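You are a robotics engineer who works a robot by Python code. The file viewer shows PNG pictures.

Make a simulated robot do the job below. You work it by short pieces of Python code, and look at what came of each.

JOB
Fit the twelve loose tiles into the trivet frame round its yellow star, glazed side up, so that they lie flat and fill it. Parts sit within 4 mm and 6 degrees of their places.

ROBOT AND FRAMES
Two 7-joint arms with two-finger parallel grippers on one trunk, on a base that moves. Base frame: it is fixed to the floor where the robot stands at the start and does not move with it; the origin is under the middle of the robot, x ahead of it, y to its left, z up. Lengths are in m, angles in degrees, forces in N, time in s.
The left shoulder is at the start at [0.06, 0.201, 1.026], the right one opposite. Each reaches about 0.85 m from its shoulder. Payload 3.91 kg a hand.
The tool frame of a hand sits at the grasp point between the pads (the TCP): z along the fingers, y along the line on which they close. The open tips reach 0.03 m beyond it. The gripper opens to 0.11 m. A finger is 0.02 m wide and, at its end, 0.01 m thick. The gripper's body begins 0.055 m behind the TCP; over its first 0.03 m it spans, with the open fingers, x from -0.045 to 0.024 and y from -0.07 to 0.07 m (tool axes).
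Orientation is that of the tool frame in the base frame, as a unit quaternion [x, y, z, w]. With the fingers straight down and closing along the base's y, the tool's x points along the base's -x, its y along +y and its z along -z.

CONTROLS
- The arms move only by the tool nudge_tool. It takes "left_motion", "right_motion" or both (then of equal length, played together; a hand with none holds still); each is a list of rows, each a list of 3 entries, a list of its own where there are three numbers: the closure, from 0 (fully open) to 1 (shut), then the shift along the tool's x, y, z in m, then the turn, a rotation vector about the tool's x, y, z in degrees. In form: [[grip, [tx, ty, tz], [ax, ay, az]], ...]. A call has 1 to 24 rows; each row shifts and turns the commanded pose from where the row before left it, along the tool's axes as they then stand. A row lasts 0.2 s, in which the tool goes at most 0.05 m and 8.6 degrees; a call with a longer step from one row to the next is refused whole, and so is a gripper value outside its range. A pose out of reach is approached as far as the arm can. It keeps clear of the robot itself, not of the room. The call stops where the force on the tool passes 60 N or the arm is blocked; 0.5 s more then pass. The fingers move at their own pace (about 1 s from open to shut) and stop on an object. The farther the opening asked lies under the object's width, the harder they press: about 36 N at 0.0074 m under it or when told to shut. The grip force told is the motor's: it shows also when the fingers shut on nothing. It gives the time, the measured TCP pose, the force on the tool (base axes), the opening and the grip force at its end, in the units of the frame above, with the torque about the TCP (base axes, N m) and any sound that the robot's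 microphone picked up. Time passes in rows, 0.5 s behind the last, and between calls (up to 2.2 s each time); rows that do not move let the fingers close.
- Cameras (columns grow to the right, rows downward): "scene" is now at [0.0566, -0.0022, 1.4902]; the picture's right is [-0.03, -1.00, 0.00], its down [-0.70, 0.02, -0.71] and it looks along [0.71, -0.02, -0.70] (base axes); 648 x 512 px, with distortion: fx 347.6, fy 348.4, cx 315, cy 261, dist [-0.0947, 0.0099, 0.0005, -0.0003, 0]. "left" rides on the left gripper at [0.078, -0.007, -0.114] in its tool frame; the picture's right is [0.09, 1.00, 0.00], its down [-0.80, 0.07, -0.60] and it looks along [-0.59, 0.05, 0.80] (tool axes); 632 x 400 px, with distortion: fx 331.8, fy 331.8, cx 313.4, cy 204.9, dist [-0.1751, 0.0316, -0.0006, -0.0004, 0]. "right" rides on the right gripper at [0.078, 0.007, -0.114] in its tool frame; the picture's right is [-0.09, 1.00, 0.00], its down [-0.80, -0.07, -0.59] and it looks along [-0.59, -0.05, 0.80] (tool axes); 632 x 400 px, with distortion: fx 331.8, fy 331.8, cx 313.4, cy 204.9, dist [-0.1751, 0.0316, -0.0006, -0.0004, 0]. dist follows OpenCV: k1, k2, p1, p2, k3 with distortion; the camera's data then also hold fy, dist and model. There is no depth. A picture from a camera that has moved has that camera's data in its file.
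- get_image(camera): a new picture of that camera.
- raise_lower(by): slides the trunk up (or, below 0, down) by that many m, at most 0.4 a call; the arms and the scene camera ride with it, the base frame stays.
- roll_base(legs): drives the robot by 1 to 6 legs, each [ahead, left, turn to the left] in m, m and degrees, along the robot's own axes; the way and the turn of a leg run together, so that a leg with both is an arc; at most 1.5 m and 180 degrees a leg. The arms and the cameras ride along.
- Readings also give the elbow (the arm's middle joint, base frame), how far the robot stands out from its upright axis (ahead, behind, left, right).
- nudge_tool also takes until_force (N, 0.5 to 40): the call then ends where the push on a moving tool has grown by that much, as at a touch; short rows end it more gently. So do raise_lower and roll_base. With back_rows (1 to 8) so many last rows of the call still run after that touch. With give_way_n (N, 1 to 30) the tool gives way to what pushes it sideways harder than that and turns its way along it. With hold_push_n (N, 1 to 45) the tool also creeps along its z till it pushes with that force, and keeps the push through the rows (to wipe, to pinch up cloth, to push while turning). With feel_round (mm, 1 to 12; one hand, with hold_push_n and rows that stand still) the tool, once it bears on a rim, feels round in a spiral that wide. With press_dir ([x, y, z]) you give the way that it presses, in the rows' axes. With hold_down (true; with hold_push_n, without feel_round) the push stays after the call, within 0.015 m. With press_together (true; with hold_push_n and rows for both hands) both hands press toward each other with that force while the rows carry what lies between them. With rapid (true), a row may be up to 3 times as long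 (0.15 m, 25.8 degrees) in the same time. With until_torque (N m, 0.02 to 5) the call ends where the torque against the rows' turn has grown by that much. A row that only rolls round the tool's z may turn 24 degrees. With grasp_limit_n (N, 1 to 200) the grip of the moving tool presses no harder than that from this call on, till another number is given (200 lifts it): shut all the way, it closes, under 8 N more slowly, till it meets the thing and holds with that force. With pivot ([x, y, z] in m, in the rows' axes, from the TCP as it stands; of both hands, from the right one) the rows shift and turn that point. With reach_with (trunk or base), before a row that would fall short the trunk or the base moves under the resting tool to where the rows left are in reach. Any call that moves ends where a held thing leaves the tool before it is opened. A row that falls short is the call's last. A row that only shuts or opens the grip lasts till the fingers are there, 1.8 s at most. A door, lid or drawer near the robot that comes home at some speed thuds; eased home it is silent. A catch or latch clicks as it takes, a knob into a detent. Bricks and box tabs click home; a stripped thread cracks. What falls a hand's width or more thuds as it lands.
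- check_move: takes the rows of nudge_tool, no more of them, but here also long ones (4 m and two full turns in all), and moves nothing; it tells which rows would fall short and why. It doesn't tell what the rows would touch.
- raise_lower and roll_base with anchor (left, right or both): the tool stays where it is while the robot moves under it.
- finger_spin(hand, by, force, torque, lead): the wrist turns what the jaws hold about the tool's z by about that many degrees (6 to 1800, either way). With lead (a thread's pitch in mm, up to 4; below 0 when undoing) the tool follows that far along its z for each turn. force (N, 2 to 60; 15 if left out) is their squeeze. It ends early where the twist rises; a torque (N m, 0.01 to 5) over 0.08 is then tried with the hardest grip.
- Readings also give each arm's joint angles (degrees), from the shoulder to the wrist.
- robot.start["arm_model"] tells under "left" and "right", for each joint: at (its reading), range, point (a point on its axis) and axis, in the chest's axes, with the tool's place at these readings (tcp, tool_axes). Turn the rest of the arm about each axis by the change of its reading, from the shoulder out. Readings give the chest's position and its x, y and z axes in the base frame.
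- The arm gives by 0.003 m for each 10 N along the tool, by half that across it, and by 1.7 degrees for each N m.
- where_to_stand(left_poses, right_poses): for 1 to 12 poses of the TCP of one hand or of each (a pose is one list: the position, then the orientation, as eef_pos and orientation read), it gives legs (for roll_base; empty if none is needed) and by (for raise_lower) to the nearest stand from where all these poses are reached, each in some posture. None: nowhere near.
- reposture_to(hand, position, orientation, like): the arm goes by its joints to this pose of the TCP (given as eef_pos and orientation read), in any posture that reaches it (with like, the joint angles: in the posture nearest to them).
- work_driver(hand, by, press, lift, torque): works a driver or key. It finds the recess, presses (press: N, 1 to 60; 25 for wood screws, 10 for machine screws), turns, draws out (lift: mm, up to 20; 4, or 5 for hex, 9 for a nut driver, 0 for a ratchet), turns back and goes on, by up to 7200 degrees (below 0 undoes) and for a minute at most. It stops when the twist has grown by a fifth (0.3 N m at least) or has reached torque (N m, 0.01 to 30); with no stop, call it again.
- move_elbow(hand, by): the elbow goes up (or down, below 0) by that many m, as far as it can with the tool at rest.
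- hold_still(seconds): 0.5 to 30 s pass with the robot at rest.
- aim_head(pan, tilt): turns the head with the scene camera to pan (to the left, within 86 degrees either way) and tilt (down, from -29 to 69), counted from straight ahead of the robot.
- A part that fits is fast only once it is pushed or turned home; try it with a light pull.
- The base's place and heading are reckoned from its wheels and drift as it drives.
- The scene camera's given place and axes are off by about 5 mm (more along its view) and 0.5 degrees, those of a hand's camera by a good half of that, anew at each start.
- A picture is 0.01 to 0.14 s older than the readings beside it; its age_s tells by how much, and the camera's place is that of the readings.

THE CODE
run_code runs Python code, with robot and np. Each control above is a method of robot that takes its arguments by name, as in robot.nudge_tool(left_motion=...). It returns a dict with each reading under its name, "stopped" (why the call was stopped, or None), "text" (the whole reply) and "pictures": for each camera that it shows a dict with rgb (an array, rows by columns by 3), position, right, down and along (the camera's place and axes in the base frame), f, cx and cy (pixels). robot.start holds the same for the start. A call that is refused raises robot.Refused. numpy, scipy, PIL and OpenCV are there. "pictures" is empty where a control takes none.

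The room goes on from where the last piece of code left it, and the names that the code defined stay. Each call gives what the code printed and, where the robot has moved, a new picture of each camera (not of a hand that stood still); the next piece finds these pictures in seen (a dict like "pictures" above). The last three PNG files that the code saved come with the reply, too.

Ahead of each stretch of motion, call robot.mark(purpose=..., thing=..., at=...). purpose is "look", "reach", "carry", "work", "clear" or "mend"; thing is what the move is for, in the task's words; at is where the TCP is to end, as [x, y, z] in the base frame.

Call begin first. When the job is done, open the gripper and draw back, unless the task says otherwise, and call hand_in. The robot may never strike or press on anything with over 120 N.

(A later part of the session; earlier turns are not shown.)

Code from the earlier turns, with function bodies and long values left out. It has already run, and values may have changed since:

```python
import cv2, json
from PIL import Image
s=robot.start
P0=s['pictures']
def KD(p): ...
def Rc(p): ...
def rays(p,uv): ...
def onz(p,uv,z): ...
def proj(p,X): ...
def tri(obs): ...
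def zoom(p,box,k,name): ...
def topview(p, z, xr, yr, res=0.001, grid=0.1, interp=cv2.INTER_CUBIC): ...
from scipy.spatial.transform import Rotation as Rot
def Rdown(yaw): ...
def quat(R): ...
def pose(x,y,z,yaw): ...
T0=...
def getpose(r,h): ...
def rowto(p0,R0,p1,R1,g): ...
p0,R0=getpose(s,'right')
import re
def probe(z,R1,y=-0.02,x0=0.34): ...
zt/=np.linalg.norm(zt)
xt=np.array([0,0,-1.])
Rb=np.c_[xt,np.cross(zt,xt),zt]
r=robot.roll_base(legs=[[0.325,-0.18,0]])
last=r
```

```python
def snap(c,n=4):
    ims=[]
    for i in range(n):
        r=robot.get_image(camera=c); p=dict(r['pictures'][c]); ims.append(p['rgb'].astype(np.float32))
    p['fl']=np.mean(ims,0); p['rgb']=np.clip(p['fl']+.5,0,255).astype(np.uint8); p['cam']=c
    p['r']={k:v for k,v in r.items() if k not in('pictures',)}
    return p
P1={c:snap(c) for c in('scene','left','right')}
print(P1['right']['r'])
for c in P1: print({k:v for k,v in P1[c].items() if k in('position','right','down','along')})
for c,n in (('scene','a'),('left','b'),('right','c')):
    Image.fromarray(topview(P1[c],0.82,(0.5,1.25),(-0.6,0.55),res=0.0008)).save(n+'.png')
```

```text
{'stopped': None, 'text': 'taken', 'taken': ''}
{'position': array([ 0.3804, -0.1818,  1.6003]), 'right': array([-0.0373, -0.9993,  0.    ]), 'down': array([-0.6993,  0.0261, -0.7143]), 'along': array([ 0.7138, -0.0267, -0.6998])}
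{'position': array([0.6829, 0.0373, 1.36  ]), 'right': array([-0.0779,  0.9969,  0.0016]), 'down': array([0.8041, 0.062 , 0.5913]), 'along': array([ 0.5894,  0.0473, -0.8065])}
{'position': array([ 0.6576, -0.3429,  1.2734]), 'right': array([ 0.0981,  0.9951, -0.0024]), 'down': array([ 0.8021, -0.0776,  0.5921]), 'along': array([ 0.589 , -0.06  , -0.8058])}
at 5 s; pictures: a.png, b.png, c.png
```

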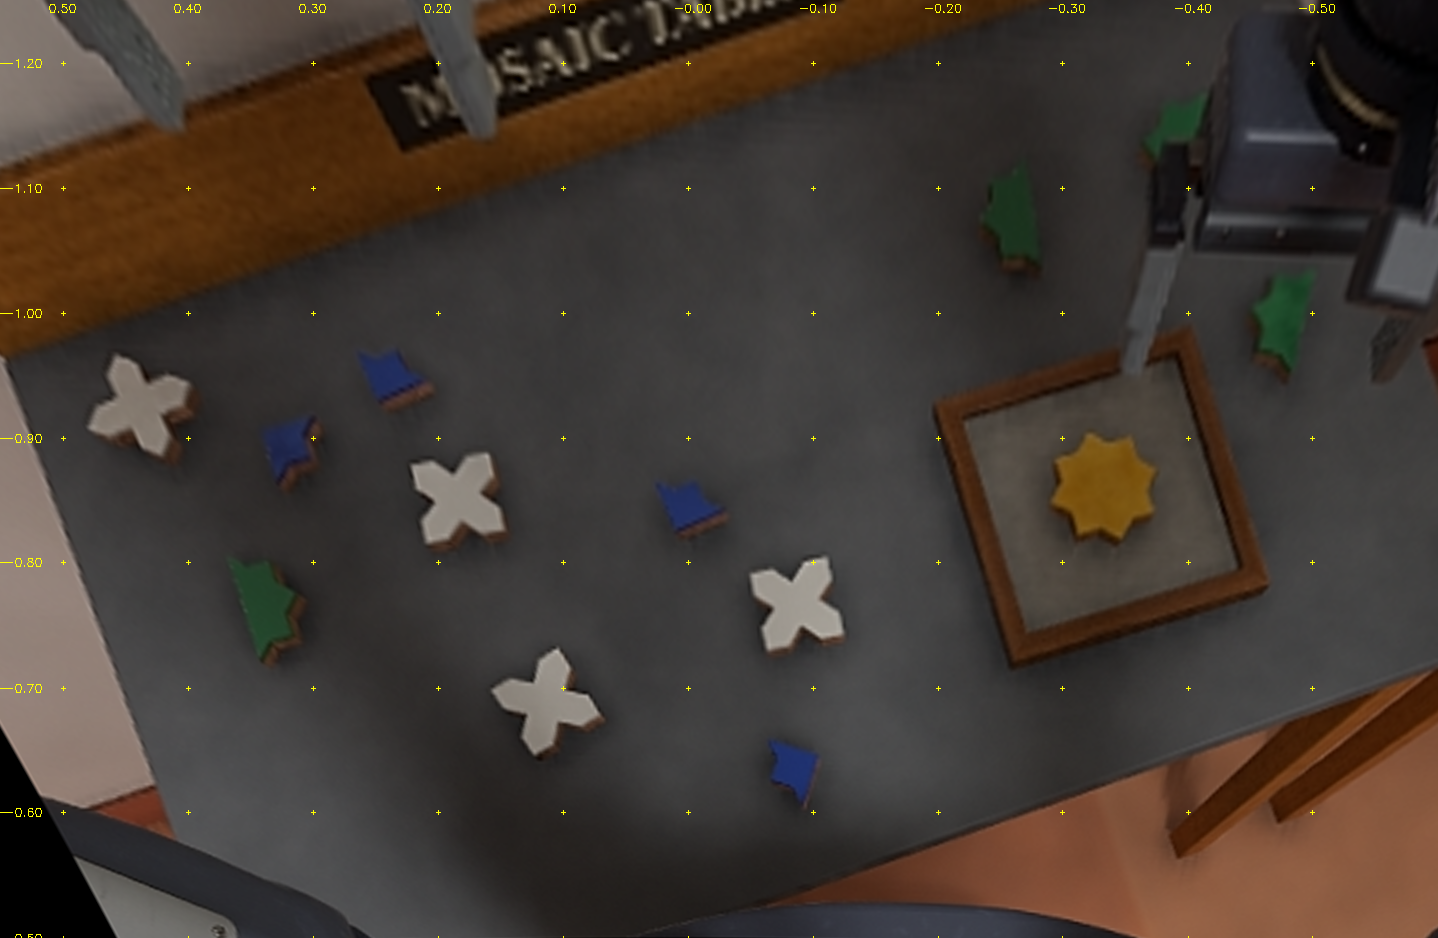

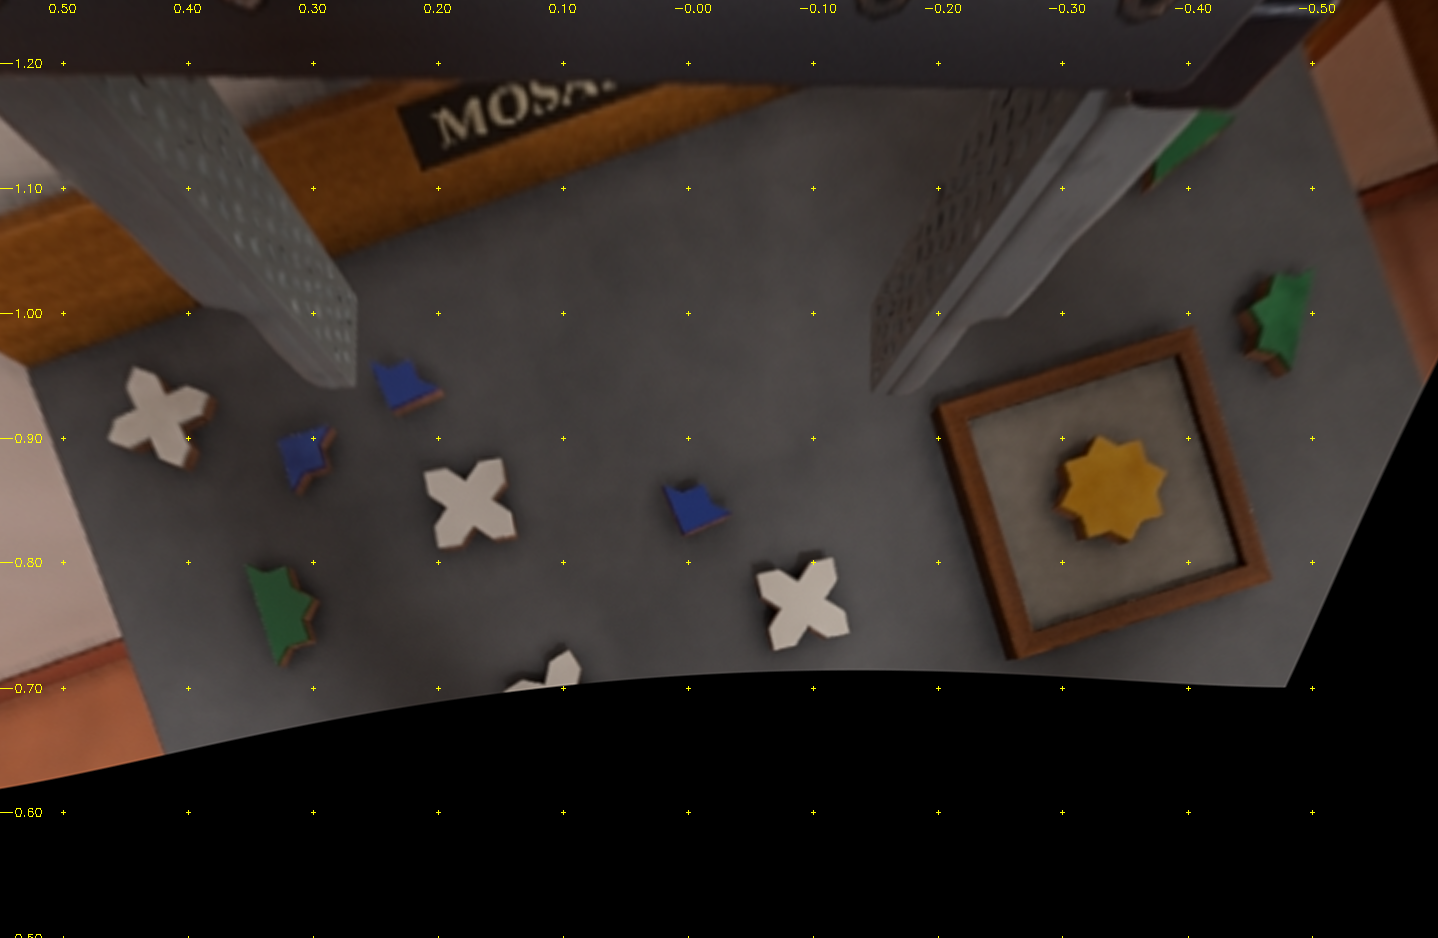

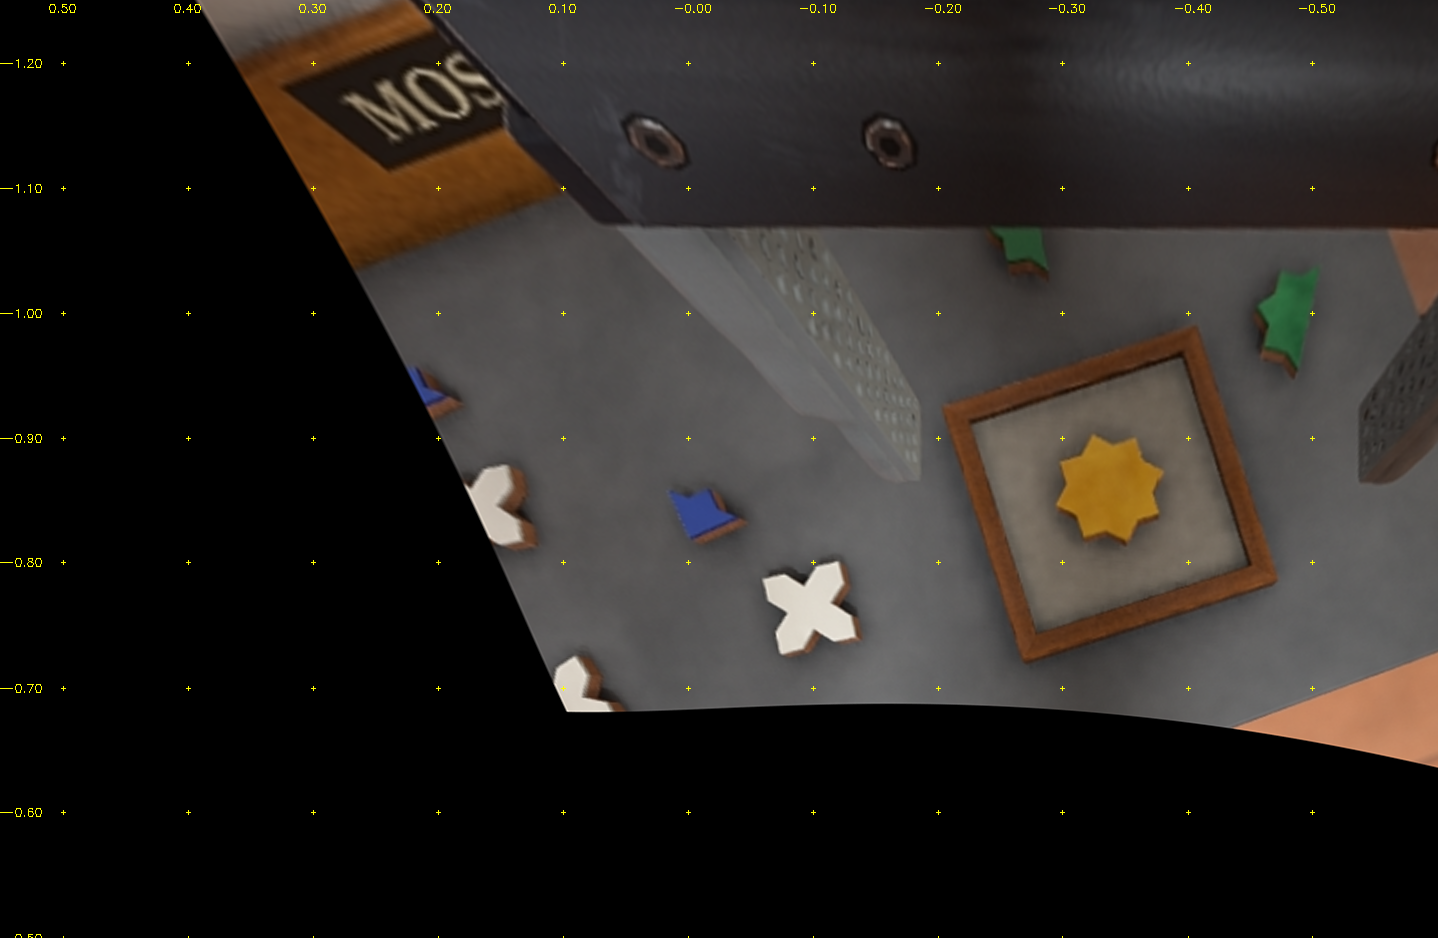

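```python
from scipy.optimize import least_squares
from scipy.ndimage import map_coordinates
def inset(P,d):
    P=np.array(P,float); n=len(P); out=[]
    E=np.roll(P,-1,0)-P; E/=np.linalg.norm(E,axis=1,keepdims=True); N=np.c_[-E[:,1],E[:,0]] # inward for CCW
    Np=np.roll(N,1,0)
    return P+d*(N+Np)/(1+(N*Np).sum(1))[:,None]
def shape(kind,a=0.089,d=0.001):
    R=a/2; h=R/np.sqrt(2); c=R-h
    if kind=='S':
        P=[]
        for k in range(4):
            M=rot2(90*k); P+=[M@v for v in np.array([(R,0),(h,c),(h,h),(c,h)])]
    elif kind=='C':
        P=[]
        for k in range(4):
            M=rot2(90*k); P+=[M@v for v in np.array([(R,0),(h,c),(c,c),(c,h)])]
    elif kind=='G': # origin mid of flat side, middle tip along +x
        P=[(0,-R),(c,-h),(h,-h),(h,-c),(R,0),(h,c),(h,h),(c,h),(0,R)]
    elif kind=='B': # origin at square corner, in first quadrant
        P=[(0,0),(R,0),(h,c),(h,h),(c,h),(0,R)]
    return inset(P,d)
def rot2(t): t=np.radians(t); return np.array([[np.cos(t),-np.sin(t)],[np.sin(t),np.cos(t)]])
def place(P,x,y,z,t): Q=np.array(P)@rot2(t).T+[x,y]; return np.c_[Q,np.full(len(Q),z)]
def colmask(img,kind):
    f=img.astype(float); r,g,b=f[...,0],f[...,1],f[...,2]
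    if kind=='B': return (b>r*1.45)&(b>g*1.3)&(b>45)
    if kind=='G': return (g>r*1.35)&(g>b*1.2)&(g>35)
    if kind=='S': return (r>b*2.5)&(g>r*0.58)&(r>90)
    if kind=='C': return (b>125)&(g>135)&(r>140)
def coarse(p,kind,xy,z,w=0.06):
    res=0.001
    tv=topview(p,z,(xy[0]-w,xy[0]+w),(xy[1]-w,xy[1]+w),res,0)
    m=colmask(tv,kind).astype(np.uint8)
    n,lab,st,cen=cv2.connectedComponentsWithStats(m)
    k=1+np.argmax(st[1:,4]); m=(lab==k)
    cx=xy[0]+w-cen[k][1]*res; cy=xy[1]+w-cen[k][0]*res
    P=shape(kind); M=cv2.moments((P*1000).astype(np.float32)); c0=np.array([M['m10'],M['m01']])/M['m00']/1000
    best=None
    for t in np.arange(*{'S':(0,45),'C':(0,90)}.get(kind,(-180,180)),1.5):
        o=np.array([cx,cy])-rot2(t)@c0
        Q=place(P,*o,z,t); px=np.c_[(xy[1]+w-Q[:,1])/res,(xy[0]+w-Q[:,0])/res]
        mm=np.zeros(m.shape,np.uint8); cv2.fillPoly(mm,[np.round(px*16).astype(np.int32)],1,shift=4)
        sc=(mm.astype(bool)&m).sum()/(mm.astype(bool)|m).sum()
        if best is None or sc>best[0]: best=(sc,o[0],o[1],t)
    return np.array(best[1:]),best[0]
def edgepts(p,V,kind=None,W=3.0,step=1.5,margin=2.0,skip=(),mask=None,mincon=14,closed=True,hw=1.6):
    """V: 3D polygon. returns (edge index, pixel, contrast) of sub-pixel edge points near its projection"""
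    img=p.get('fl',None); img=p['rgb'].astype(np.float32) if img is None else img
    H,Wd=img.shape[:2]
    uvV=proj(p,V); area=np.sum(uvV[:,0]*np.roll(uvV[:,1],-1)-uvV[:,1]*np.roll(uvV[:,0],-1))
    out=[]; n=len(V); ds=0.2
    ss=np.arange(-W-hw-1,W+hw+1+1e-6,ds); k=int(round(hw/ds))
    for i in range(n if closed else n-1):
        if i in skip: continue
        A,B=V[i],V[(i+1)%n]; L=np.linalg.norm(uvV[(i+1)%n]-uvV[i])
        if L<2*margin+0.5 or L>3000: continue
        m=max(1,int((L-2*margin)/step)+1)
        ts=np.linspace(margin/L,1-margin/L,m) if m>1 else np.array([.5])
        X=A+ts[:,None]*(B-A); u=proj(p,X); u2=proj(p,X+1e-3*(B-A)); T=u2-u; T/=np.linalg.norm(T,axis=1,keepdims=True)
        cc=(X-np.array(p['position']))@Rc(p).T; okc=(cc[:,2]>0.02)&((cc[:,0]**2+cc[:,1]**2)/cc[:,2]**2<2.4)
        Nn=np.c_[T[:,1],-T[:,0]]*np.sign(area) # outward
        S=u[:,None,:]+ss[None,:,None]*Nn[:,None,:]
        prof=np.stack([map_coordinates(img[...,c],[S[...,1],S[...,0]],order=1,mode='nearest') for c in range(3)],-1)
        for j in range(m):
            if not okc[j] or not(4<u[j,0]<Wd-5 and 4<u[j,1]<H-5): continue
            if mask is not None and mask[int(round(u[j,1])),int(round(u[j,0]))]: continue
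            pr=prof[j]; g=np.zeros(len(ss)); g[4:-4]=np.linalg.norm(pr[8:]-pr[:-8],axis=1)
            g[np.abs(ss)>W]=0
            if kind is not None:
                ins=colmask(pr,kind); g*=np.roll(ins,k)
            q=int(np.argmax(g))
            if g[q]<mincon*0.6 or abs(ss[q])>W-0.15: continue
            s0=ss[q]
            for it in range(2):
                sl=s0+np.arange(-k,k+1)*ds
                pp=np.stack([np.interp(sl,ss,pr[:,c]) for c in range(3)],-1)
                ci=pp[:2].mean(0); co=pp[-2:].mean(0); dd=ci-co; con=np.linalg.norm(dd)
                if con<1e-3: break
                al=np.clip((pp-co)@dd/con**2,-.2,1.2); s0=s0+(al.mean()-.5)*(2*k+1)*ds
            if con<mincon or abs(s0-ss[q])>1: continue
            out.append((i,*(u[j]+s0*Nn[j]),con))
    return np.array(out).reshape(-1,4)
def camrays(p,uv):
    K,D=KD(p)
    n=cv2.undistortPointsIter(np.array(uv,float).reshape(-1,1,2),K,D,None,None,(3,100,1e-9)).reshape(-1,2)
    d=np.c_[n,np.ones(len(n))]; return d/np.linalg.norm(d,axis=1,keepdims=True)
def eres(Vc,idx,d,f=332):
    # Vc polygon in camera coords; d unit rays in camera coords: angular distance to edge planes in px
    Nn=np.cross(Vc,np.roll(Vc,-1,0)); Nn/=np.linalg.norm(Nn,axis=1,keepdims=True)
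    return (Nn[idx]*d).sum(1)*f
def orth(M): U,_,Vt=np.linalg.svd(M); return U@Vt
def fit_tile(p,kind,x0,z,a=0.089,d=0.001,mask=None,Ws=(4,2.5,2),free=('d',)):
    par=dict(x=x0[0],y=x0[1],t=x0[2],z=z,a=a,d=d); names=['x','y','t']+list(free)
    R=orth(Rc(p)); o=np.array(p['position'])
    def V(v):
        q=dict(par); q.update(zip(names,v)); return place(shape(kind,q['a'],q['d']),q['x'],q['y'],q['z'],q['t'])
    v=np.array([par[n] for n in names])
    for W in Ws:
        E=edgepts(p,V(v),kind,W=W,mask=mask); idx=E[:,0].astype(int); dr=camrays(p,E[:,1:3])
        sol=least_squares(lambda v:eres((V(v)-o)@R.T,idx,dr),v,loss='soft_l1',f_scale=0.25,x_scale=[1 if n=='t' else 1e-3 for n in names]); v=sol.x
    par.update(zip(names,v)); par['rms']=float(np.sqrt(np.mean(np.minimum(sol.fun**2,1)))); par['n']=len(E); par['E']=E; par['V']=V(v)
    return par
def show(f): return ' '.join('%s=%.4f'%(k,f[k]) for k in 'xyzad')+' t=%.2f rms=%.2f n=%d'%(f['t'],f['rms'],f['n'])
T0['G4']=(1.14,-0.39); T0['S']=(0.86,-0.338); T0['C4']=(0.917,0.425); T0['G1']=(0.76,0.33)
vis={'scene':[k for k in T0 if k not in('F','G4')],'left':['S','C2','C3','C4','B2','B3','B4','G1','G3'],'right':['S','C2','B2','G3']}
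F1={}
for c in vis:
    for n in vis[c]:
        try:
            x0,sc=coarse(P1[c],n[0],T0[n],0.82)
            f=fit_tile(P1[c],n[0],x0,0.82,Ws=(2,1.5),free=('d','a') if n[0]=='C' else ('d',)); F1[c,n]=f
            print(c,n,'iou %.2f'%sc,show(f))
        except Exception as e: print(c,n,'fail',e)
zoom(P1['right'],(220,15,440,220),6,'a.png'); zoom(P1['left'],(15,0,190,180),6,'b.png')
```

```text
scene C1 iou 0.50 x=0.6920 y=0.1079 z=0.8200 a=0.0682 d=-0.0076 t=77.97 rms=0.21 n=12
scene C2 iou 0.95 x=0.7672 y=-0.0871 z=0.8200 a=0.0901 d=0.0003 t=57.32 rms=0.08 n=46
scene C3 iou 0.76 x=0.8522 y=0.1842 z=0.8200 a=0.0911 d=0.0005 t=55.00 rms=0.07 n=40
scene C4 fail OpenCV(4.12.0) /io/opencv/modules/calib3d/src/undistort.dispatch.cpp:347: error: (-215:Assertion failed) CV_IS_MAT(_src) && CV_IS_MAT(_dst) && (_src->rows == 1 || _src->cols == 1) && (_dst->rows == 1 || _dst->cols == 1) && _src->cols + _src->rows - 1 == _dst->rows + _dst->cols - 1 && (CV_MAT_TYPE(_src->type) == CV_32FC2 || CV_MAT_TYPE(_src->type) == CV_64FC2) && (CV_MAT_TYPE(_dst->type) == CV_32FC2 || CV_MAT_TYPE(_dst->type) == CV_64FC2) in function 'cvUndistortPointsInternal'

scene B1 iou 0.86 x=0.6468 y=-0.1051 z=0.8200 a=0.0890 d=0.0006 t=72.62 rms=0.13 n=35
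scene B2 iou 0.86 x=0.8252 y=0.0102 z=0.8200 a=0.0890 d=0.0002 t=-67.66 rms=0.22 n=26
scene B3 iou 0.87 x=0.9287 y=0.2476 z=0.8200 a=0.0890 d=-0.0005 t=-66.20 rms=0.19 n=22
scene B4 iou 0.91 x=0.9048 y=0.3414 z=0.8200 a=0.0890 d=-0.0004 t=-161.63 rms=0.25 n=25
scene G1 iou 0.94 x=0.7634 y=0.3559 z=0.8200 a=0.0890 d=0.0004 t=-72.82 rms=0.26 n=37
scene G2 iou 0.93 x=1.0805 y=-0.2771 z=0.8200 a=0.0890 d=0.0006 t=98.62 rms=0.22 n=19
scene G3 iou 0.90 x=0.9945 y=-0.4933 z=0.8200 a=0.0890 d=0.0009 t=77.53 rms=0.20 n=25
scene S iou 0.96 x=0.8618 y=-0.3334 z=0.8200 a=0.0890 d=0.0000 t=16.81 rms=0.13 n=36
left S iou 0.95 x=0.8596 y=-0.3409 z=0.8200 a=0.0890 d=-0.0000 t=17.26 rms=0.10 n=68
left C2 iou 0.95 x=0.7674 y=-0.0922 z=0.8200 a=0.0880 d=0.0001 t=57.75 rms=0.08 n=91
left C3 iou 0.89 x=0.8476 y=0.1745 z=0.8200 a=0.0885 d=0.0001 t=55.52 rms=0.10 n=79
left C4 fail OpenCV(4.12.0) /io/opencv/modules/calib3d/src/undistort.dispatch.cpp:347: error: (-215:Assertion failed) CV_IS_MAT(_src) && CV_IS_MAT(_dst) && (_src->rows == 1 || _src->cols == 1) && (_dst->rows == 1 || _dst->cols == 1) && _src->cols + _src->rows - 1 == _dst->rows + _dst->cols - 1 && (CV_MAT_TYPE(_src->type) == CV_32FC2 || CV_MAT_TYPE(_src->type) == CV_64FC2) && (CV_MAT_TYPE(_dst->type) == CV_32FC2 || CV_MAT_TYPE(_dst->type) == CV_64FC2) in function 'cvUndistortPointsInternal'

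left B2 iou 0.92 x=0.8228 y=0.0033 z=0.8200 a=0.0890 d=0.0007 t=-66.63 rms=0.15 n=50
left B3 iou 0.92 x=0.9218 y=0.2378 z=0.8200 a=0.0890 d=0.0002 t=-66.54 rms=0.19 n=40
left B4 iou 0.95 x=0.8984 y=0.3286 z=0.8200 a=0.0890 d=0.0002 t=-163.65 rms=0.30 n=42
left G1 iou 0.94 x=0.7582 y=0.3422 z=0.8200 a=0.0890 d=0.0005 t=-72.21 rms=0.28 n=67
left G3 iou 0.94 x=0.9955 y=-0.4925 z=0.8200 a=0.0890 d=0.0009 t=77.67 rms=0.19 n=42
right S iou 0.92 x=0.8601 y=-0.3373 z=0.8200 a=0.0890 d=-0.0002 t=17.65 rms=0.23 n=94
right C2 iou 0.97 x=0.7640 y=-0.0972 z=0.8200 a=0.0887 d=0.0003 t=58.11 rms=0.09 n=99
right B2 iou 0.93 x=0.8180 y=-0.0010 z=0.8200 a=0.0890 d=0.0002 t=-66.45 rms=0.29 n=48
right G3 iou 0.95 x=0.9967 y=-0.4974 z=0.8200 a=0.0890 d=0.0009 t=77.58 rms=0.30 n=53
at 5 s; pictures: a.png, b.png
```

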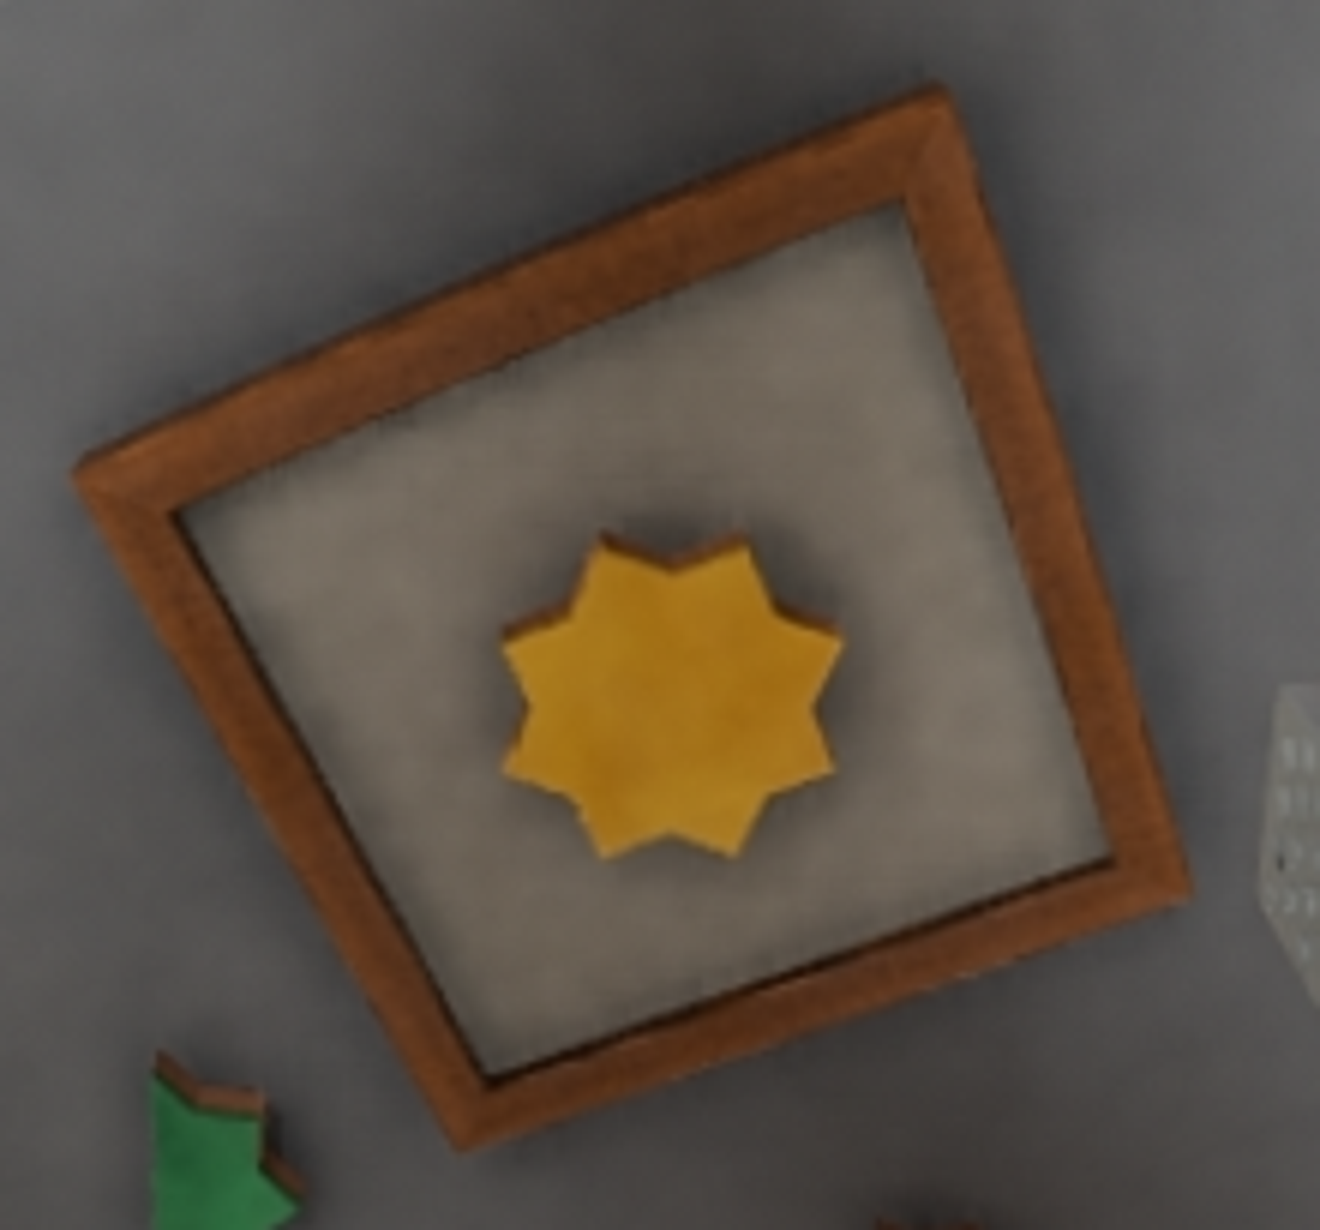

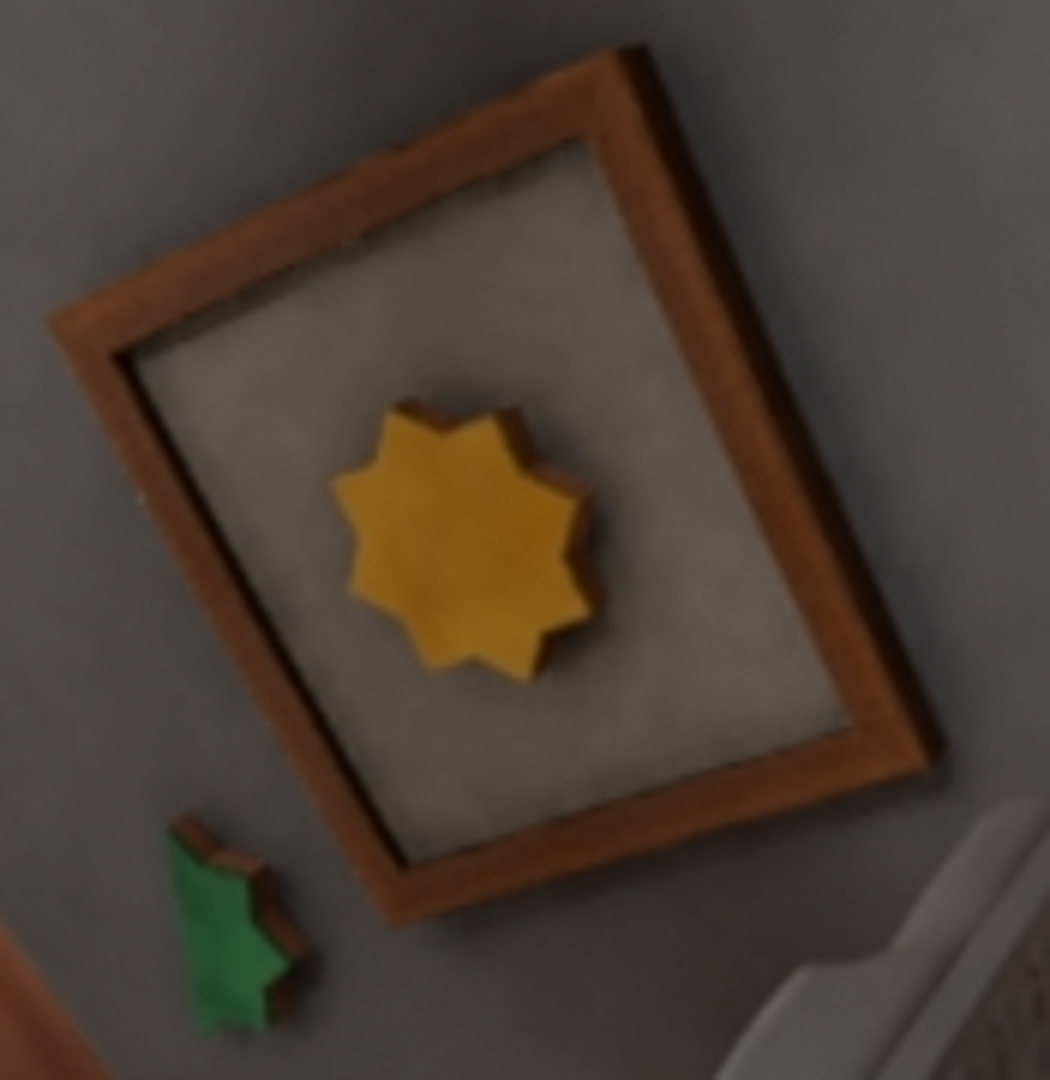

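```python
def toolcam(h):
    # nominal camera in the tool frame, from the readings so far
    out=[]
    for rr,pp in ((s,P0[h]),(last,P1[h])):
        p,R=getpose(rr,h); out.append((R.T@(pp['position']-p),orth(Rc(pp))@R))
    return out
for h in('left','right'):
    for o,R in toolcam(h): print(h,o.round(4),R.round(4).tolist())
def mkcam(p,o,R):
    q=dict(p); q['position']=np.array(o,float); q['right'],q['down'],q['along']=R; return q
def overlay(p,box,k,name,polys=(),pts=(),gain=1.0):
    x0,y0,x1,y1=box
    im=np.array(Image.fromarray(p['rgb'][y0:y1,x0:x1]).resize(((x1-x0)*k,(y1-y0)*k),Image.BICUBIC))
    im=np.clip(im*gain,0,255).astype(np.uint8)
    T=lambda uv:np.round(((uv-[x0,y0]+.5)*k-.5)*16).astype(np.int32)
    for V in polys:
        V=np.array(V); Q=np.concatenate([np.linspace(V[i],V[(i+1)%len(V)],12) for i in range(len(V))])
        uv=proj(p,Q)
        if np.abs(uv).max()<1e5: cv2.polylines(im,[T(uv)],True,(255,0,255),1,cv2.LINE_AA,4)
    for uv in pts:
        for u in T(np.array(uv).reshape(-1,2)): cv2.circle(im,tuple(int(v) for v in u),20,(0,255,255),-1,cv2.LINE_AA,4)
    Image.fromarray(im).save(name)
NOM={}
for h,n in(('left','a'),('right','b')):
    tc=toolcam(h); o=np.mean([t[0] for t in tc],0); R=orth(np.mean([t[1] for t in tc],0)); NOM[h]=(o,R)
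    q=mkcam(P1[h],o,R)
    pads=[[(.01,y,.03),(-.01,y,.03),(-.01,y,-.03),(.01,y,-.03)] for y in(.055,-.055)]
    overlay(q,(120,110,520,260),4,n+'.png',pads,gain=1.4)
```

```text
left [ 0.0771 -0.0071 -0.1128] [[0.0889, 0.996, -0.0013], [-0.7998, 0.0706, -0.5962], [-0.5937, 0.0541, 0.8029]]
left [ 0.0777 -0.0079 -0.1135] [[0.0899, 0.996, -0.0014], [-0.8021, 0.0716, -0.5929], [-0.5904, 0.0544, 0.8053]]
right [ 0.0788  0.0076 -0.1148] [[-0.0874, 0.9962, 0.0021], [-0.8009, -0.069, -0.5949], [-0.5924, -0.0537, 0.8038]]
right [ 0.0777  0.0067 -0.1138] [[-0.0881, 0.9961, 0.002], [-0.8005, -0.0696, -0.5953], [-0.5928, -0.0541, 0.8035]]
at 5 s; pictures: a.png, b.png
```

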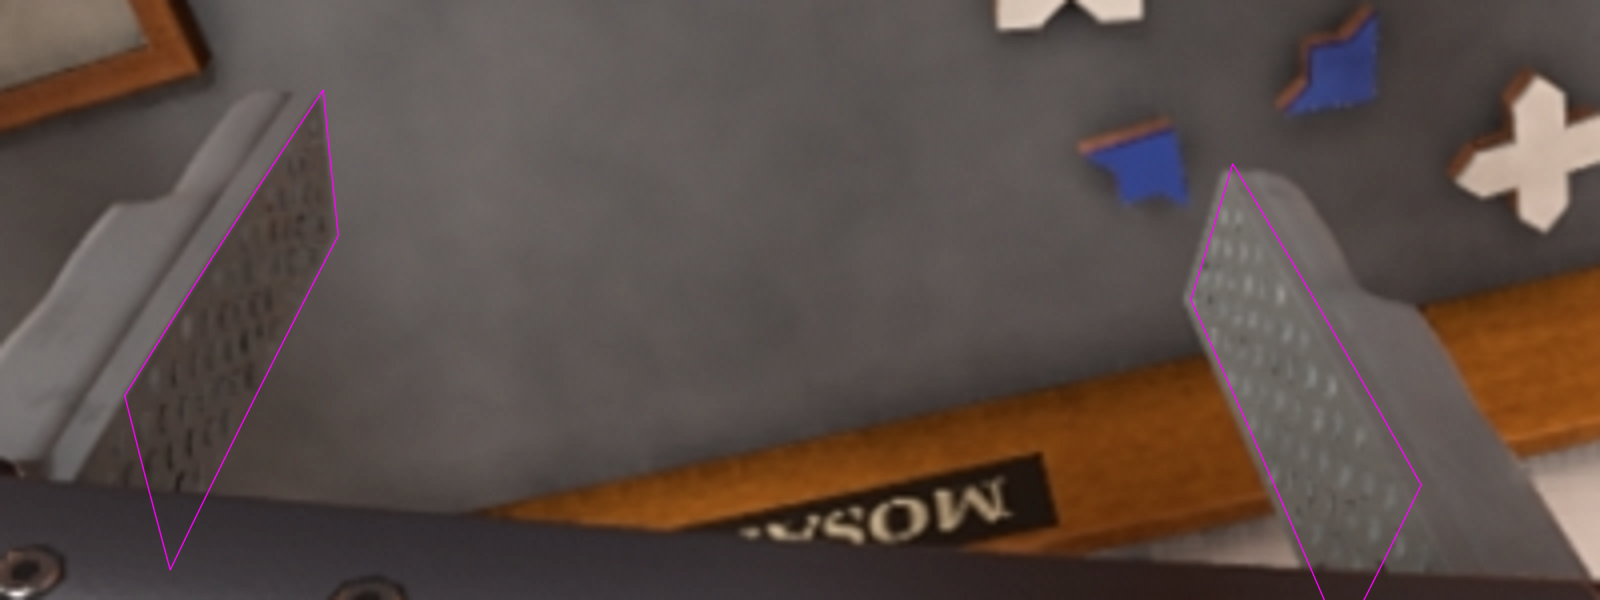

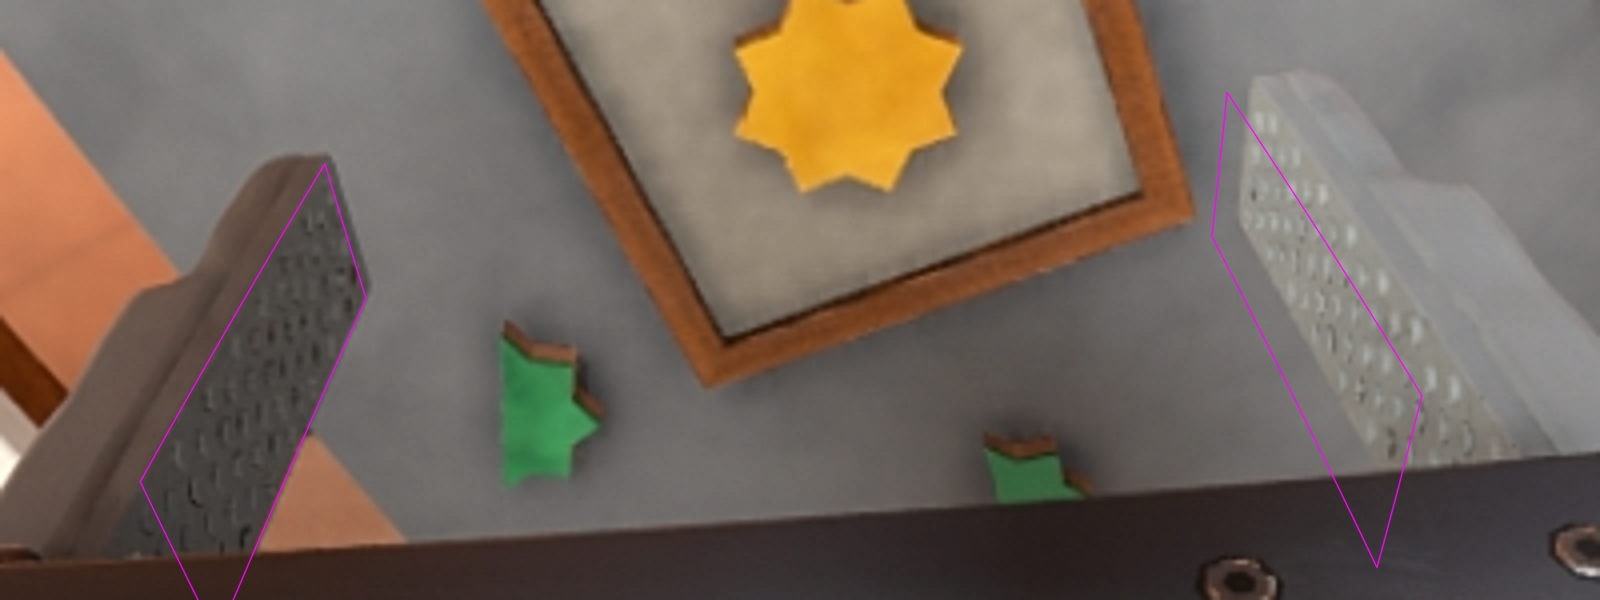

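```python
def camx(h,v):
    o,R=NOM[h]; return o+np.array(v[:3]), R@Rot.from_rotvec(v[3:6],degrees=True).as_matrix().T
NOM['left']=(np.array([0.078,-0.007,-0.114]),NOM['left'][1]); NOM['right']=(np.array([0.078,0.007,-0.114]),NOM['right'][1])
man={'right':[(202.1,148.1),(212.6,181.4),(432.6,128.6),(429.6,164.6)],'left':[(200.2,132.8),(203.7,168.5),(425.8,152.0),(415.3,184.5)]}
corn=[(.01,-.055,.03),(-.01,-.055,.03),(.01,.055,.03),(-.01,.055,.03)]
CX={}
for h in man:
    f=lambda v:np.r_[(proj(mkcam(P1[h],*camx(h,v)),corn)-man[h]).ravel()/0.5,v[:3]/0.003,v[3:]/0.3]
    CX[h]=least_squares(f,np.zeros(6),x_scale=[1e-3]*3+[1]*3).x; print(h,CX[h].round(4),f(CX[h])[:8].round(1))
def padpoly(y,w=.01): return np.array([(w,y,-.025),(w,y,.03),(-w,y,.03),(-w,y,-.012)])
PADE={}
for h,n in(('left','a'),('right','b')):
    pts=[]
    for nm,PP in(('0',P0),('1',P1)):
        q=mkcam(PP[h],*camx(h,CX[h]))
        for y in(.055,-.055):
            E=edgepts(q,padpoly(y),W=2,closed=False,margin=3,mincon=12); PADE[h,nm,y]=E; pts.append(E[:,1:3]); print(h,nm,y,np.bincount(E[:,0].astype(int)))
    overlay(q,(40,110,600,330),3,n+'.png',[padpoly(.055),padpoly(-.055)],pts,gain=1.4)
# screws
def screw(p,uv):
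    g=p['fl'].mean(2); x,y=np.round(uv).astype(int); 
    return Image.fromarray(np.clip(p['fl'][y-14:y+14,x-14:x+14]*2,0,255).astype(np.uint8)).resize((336,336),Image.BICUBIC)
SC={'right':[(124,273),(204,271),(430,257),(517,247)],'left':[(126,253),(211,261),(427,274),(502,276)]}
M=Image.new('RGB',(336*4,672))
for i,h in enumerate(('right','left')):
    for j,uv in enumerate(SC[h]): M.paste(screw(P1[h],uv),(336*j,336*i))
M.save('c.png')
```

```text
right [-0.0024 -0.0018  0.0023 -0.0187 -0.1303  0.2855] [ 0.1 -1.4  0.4  1.3  0.8 -0.8 -1.4  1.1]
left [ 6.000e-04 -2.000e-04 -1.000e-04  1.830e-02 -7.680e-02 -1.189e-01] [-0.1 -0.3  0.3  0.4 -0.2 -1.2 -0.   1.2]
left 0 0.055 [48 19 35]
left 0 -0.055 [50 21 35]
left 1 0.055 [12 20 36]
left 1 -0.055 [50 20 11]
right 0 0.055 [46 19 32]
right 0 -0.055 [52 21 36]
right 1 0.055 [14 20 33]
right 1 -0.055 [14 21 36]
at 5 s; pictures: a.png, b.png, c.png
```

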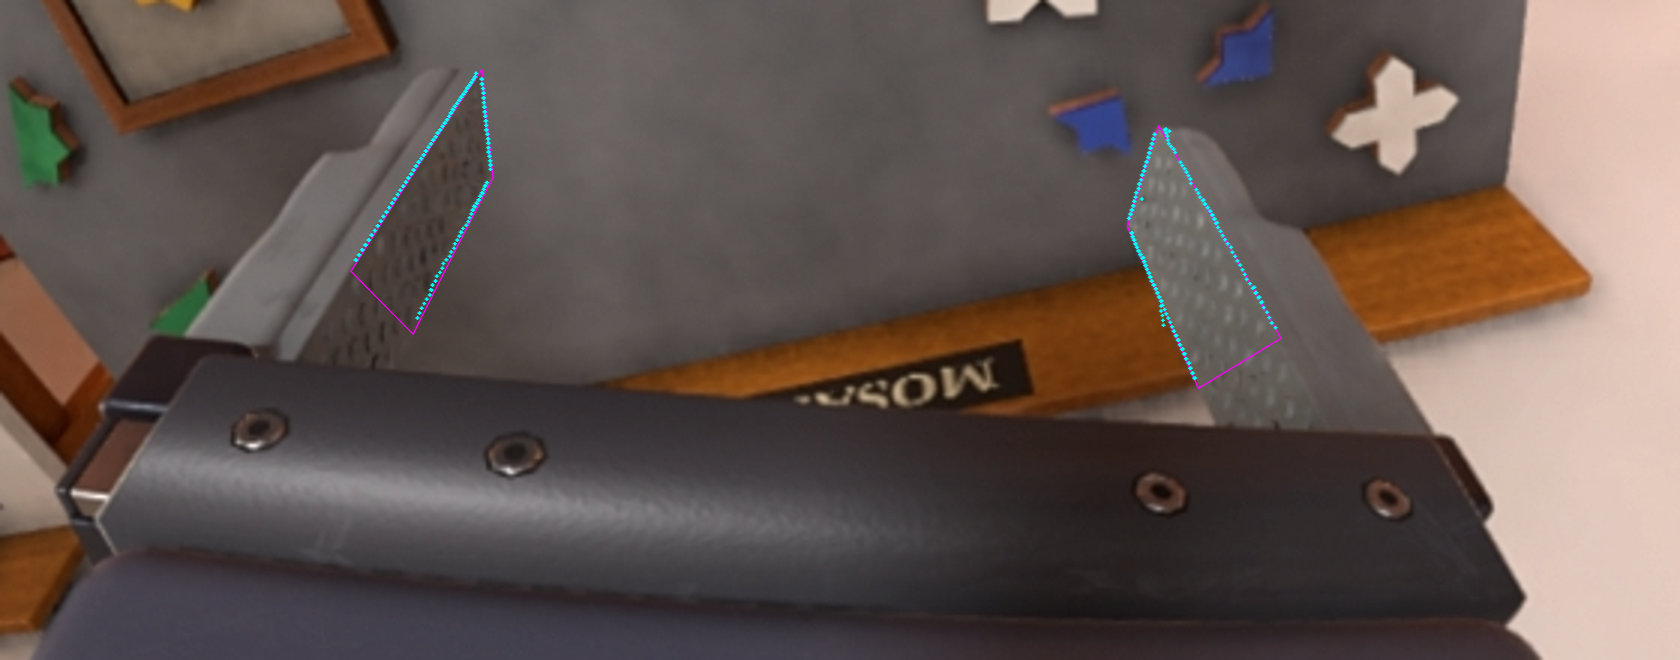

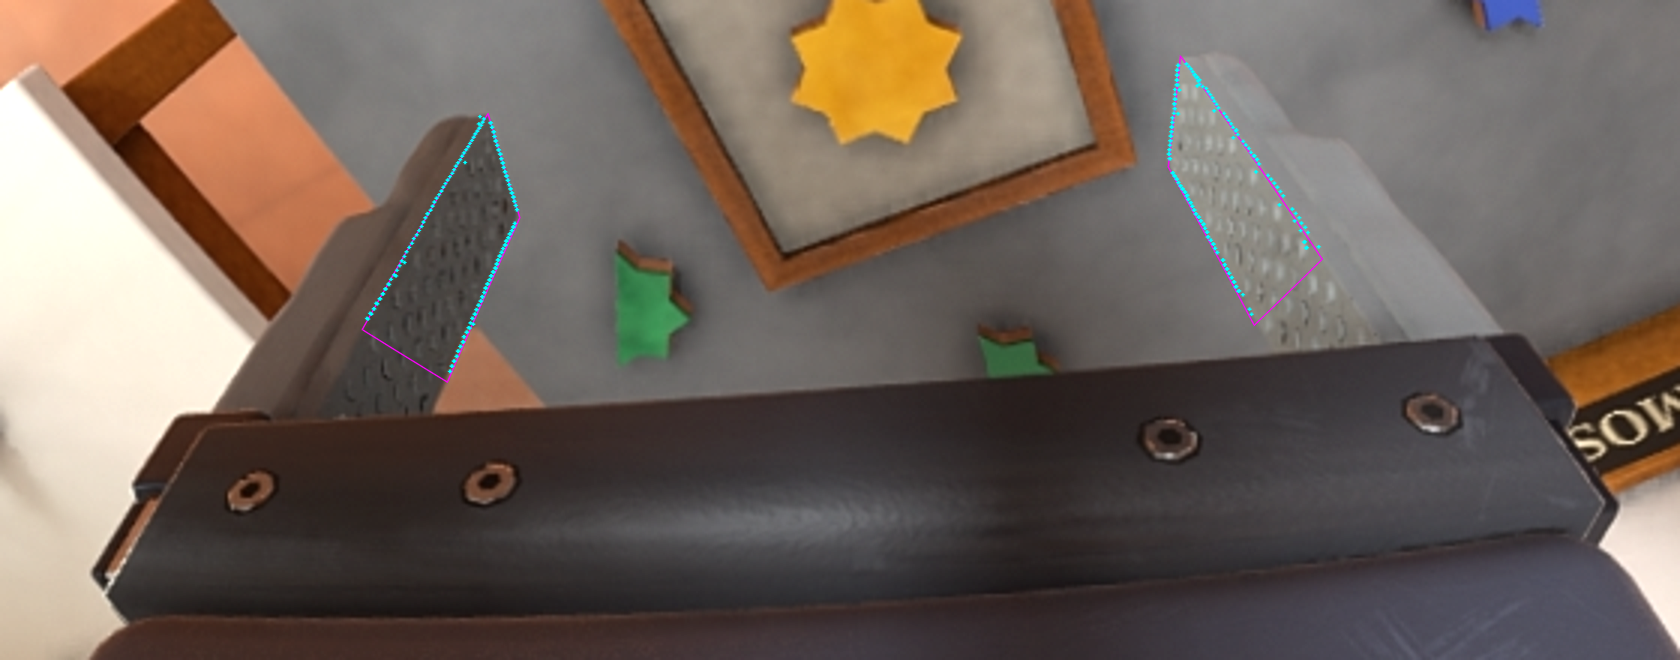

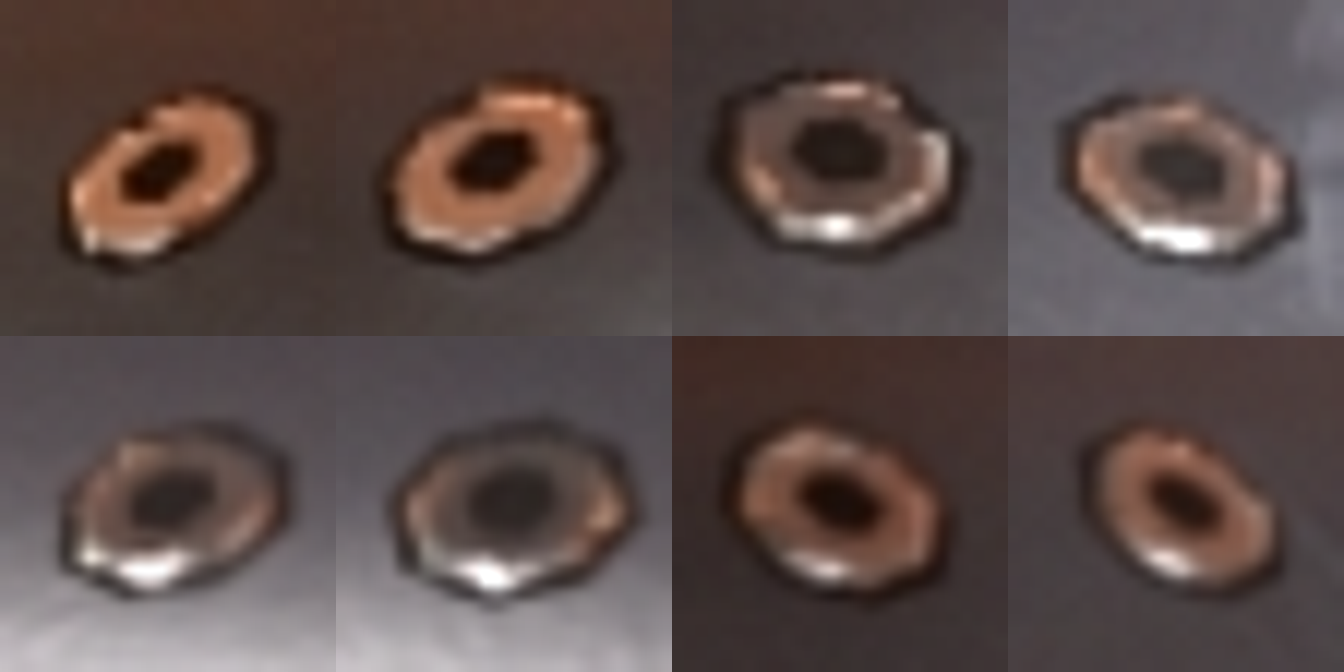

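```python
SC={'right':np.array([(123.0,272.75),(202.7,269.9),(429.4,255.1),(516.9,246.5)]),'left':np.array([(125.9,252.2),(211.2,260.25),(426.3,273.3),(502.2,275.5)])}
PADR={k:(E[:,0].astype(int),camrays(P1[k[0]],E[:,1:3])) for k,E in PADE.items()}
def rob(x,c): return np.sign(x)*c*np.sqrt(2*(np.sqrt(1+(x/c)**2)-1))
def grip_res(cx,g):
    xs,zs,y1,y2,w=g; out=[]
    for h in('left','right'):
        o,R=camx(h,cx[h])
        out.append((proj(mkcam(P1[h],o,R),[(xs,-y2,zs),(xs,-y1,zs),(xs,y1,zs),(xs,y2,zs)])-SC[h]).ravel()/0.25)
        for (hh,nm,y),(idx,d) in PADR.items():
            if hh==h: out.append(rob(eres((padpoly(y,w)-o)@R.T,idx,d),0.3)/1.5)
        out+= [cx[h][:3]/0.003,cx[h][3:]/0.3]
    return np.concatenate(out)
sol=least_squares(lambda v:grip_res({'left':v[:6],'right':v[6:12]},v[12:]),np.r_[CX['left'],CX['right'],0.024,-0.062,0.026,0.05,0.01],x_scale=([1e-3]*3+[1]*3)*2+[1e-3]*5)
np.set_printoptions(suppress=True,precision=4,linewidth=160)
CX={'left':sol.x[:6],'right':sol.x[6:12]}; GP=sol.x[12:]
print(CX,GP,sol.cost); print(np.sqrt(np.diag(np.linalg.inv(sol.jac.T@sol.jac)))); print(sol.fun[:8])
def handcam(p,h,pos,R):
    o,Rm=camx(h,CX[h]); return mkcam(p,pos+R@o,Rm@R.T)
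for z in (0.82,0.817):
  for h in('left','right'):
    q=handcam(P1[h],h,*getpose(last,h))
    for n in('S','C2','B2','G3'):
        f0=F1[h,n]; print(h,n,show(fit_tile(q,n[0],(f0['x'],f0['y'],f0['t']),z,Ws=(3,2,1.5))))
p0,R0=getpose(last,'right')
print(robot.check_move(right_motion=[rowto(p0,R0,[0.632,-0.085,0.90],Rdown(-17),0.5),[.5,[0,0,0.06],[0,0,0]],[.5,[0,0,-0.06],[0,0,0]],rowto(np.array([0.632,-0.085,0.90]),Rdown(-17),[0.948,-0.384,0.845],Rdown(17),0.5)])['text'])
```

```text
{'left': array([ 0.0003,  0.0003,  0.    ,  0.0833, -0.1191, -0.0649]), 'right': array([-0.003 , -0.0026,  0.0019, -0.2698, -0.0141,  0.189 ])} [ 0.0236 -0.0633  0.0246  0.0448  0.0098] 12.035564836475215
[0.0003 0.0003 0.0003 0.0795 0.166  0.0908 0.0003 0.0002 0.0003 0.0589 0.1659 0.0672 0.0012 0.0011 0.0006 0.001  0.0001]
[-0.193   0.1554  0.0191 -0.0659  0.6677  0.0265 -0.6095 -0.1909]
left S x=0.8620 y=-0.3414 z=0.8200 a=0.0890 d=-0.0001 t=17.23 rms=0.10 n=68
left C2 x=0.7693 y=-0.0919 z=0.8200 a=0.0890 d=0.0003 t=57.76 rms=0.10 n=91
left B2 x=0.8248 y=0.0037 z=0.8200 a=0.0890 d=0.0007 t=-66.60 rms=0.15 n=50
left G3 x=0.9989 y=-0.4941 z=0.8200 a=0.0890 d=0.0008 t=77.54 rms=0.19 n=42
right S x=0.8621 y=-0.3381 z=0.8200 a=0.0890 d=-0.0001 t=17.41 rms=0.23 n=94
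right C2 x=0.7673 y=-0.0980 z=0.8200 a=0.0890 d=0.0004 t=57.91 rms=0.09 n=99
right B2 x=0.8215 y=-0.0019 z=0.8200 a=0.0890 d=0.0002 t=-66.48 rms=0.28 n=48
right G3 x=0.9972 y=-0.4978 z=0.8200 a=0.0890 d=0.0010 t=77.39 rms=0.30 n=53
left S x=0.8630 y=-0.3436 z=0.8170 a=0.0890 d=-0.0003 t=17.23 rms=0.10 n=68
left C2 x=0.7697 y=-0.0926 z=0.8170 a=0.0890 d=0.0002 t=57.77 rms=0.09 n=91
left B2 x=0.8257 y=0.0035 z=0.8170 a=0.0890 d=0.0006 t=-66.60 rms=0.14 n=50
left G3 x=1.0007 y=-0.4970 z=0.8170 a=0.0890 d=0.0007 t=77.54 rms=0.20 n=42
right S x=0.8634 y=-0.3381 z=0.8170 a=0.0890 d=-0.0003 t=17.41 rms=0.23 n=94
right C2 x=0.7680 y=-0.0964 z=0.8170 a=0.0890 d=0.0002 t=57.91 rms=0.09 n=100
right B2 x=0.8227 y=0.0003 z=0.8170 a=0.0890 d=0.0001 t=-66.45 rms=0.28 n=48
right G3 x=0.9994 y=-0.4987 z=0.8170 a=0.0890 d=0.0009 t=77.39 rms=0.30 n=53
every row is in reach
at 5 s; pictures: scene
```

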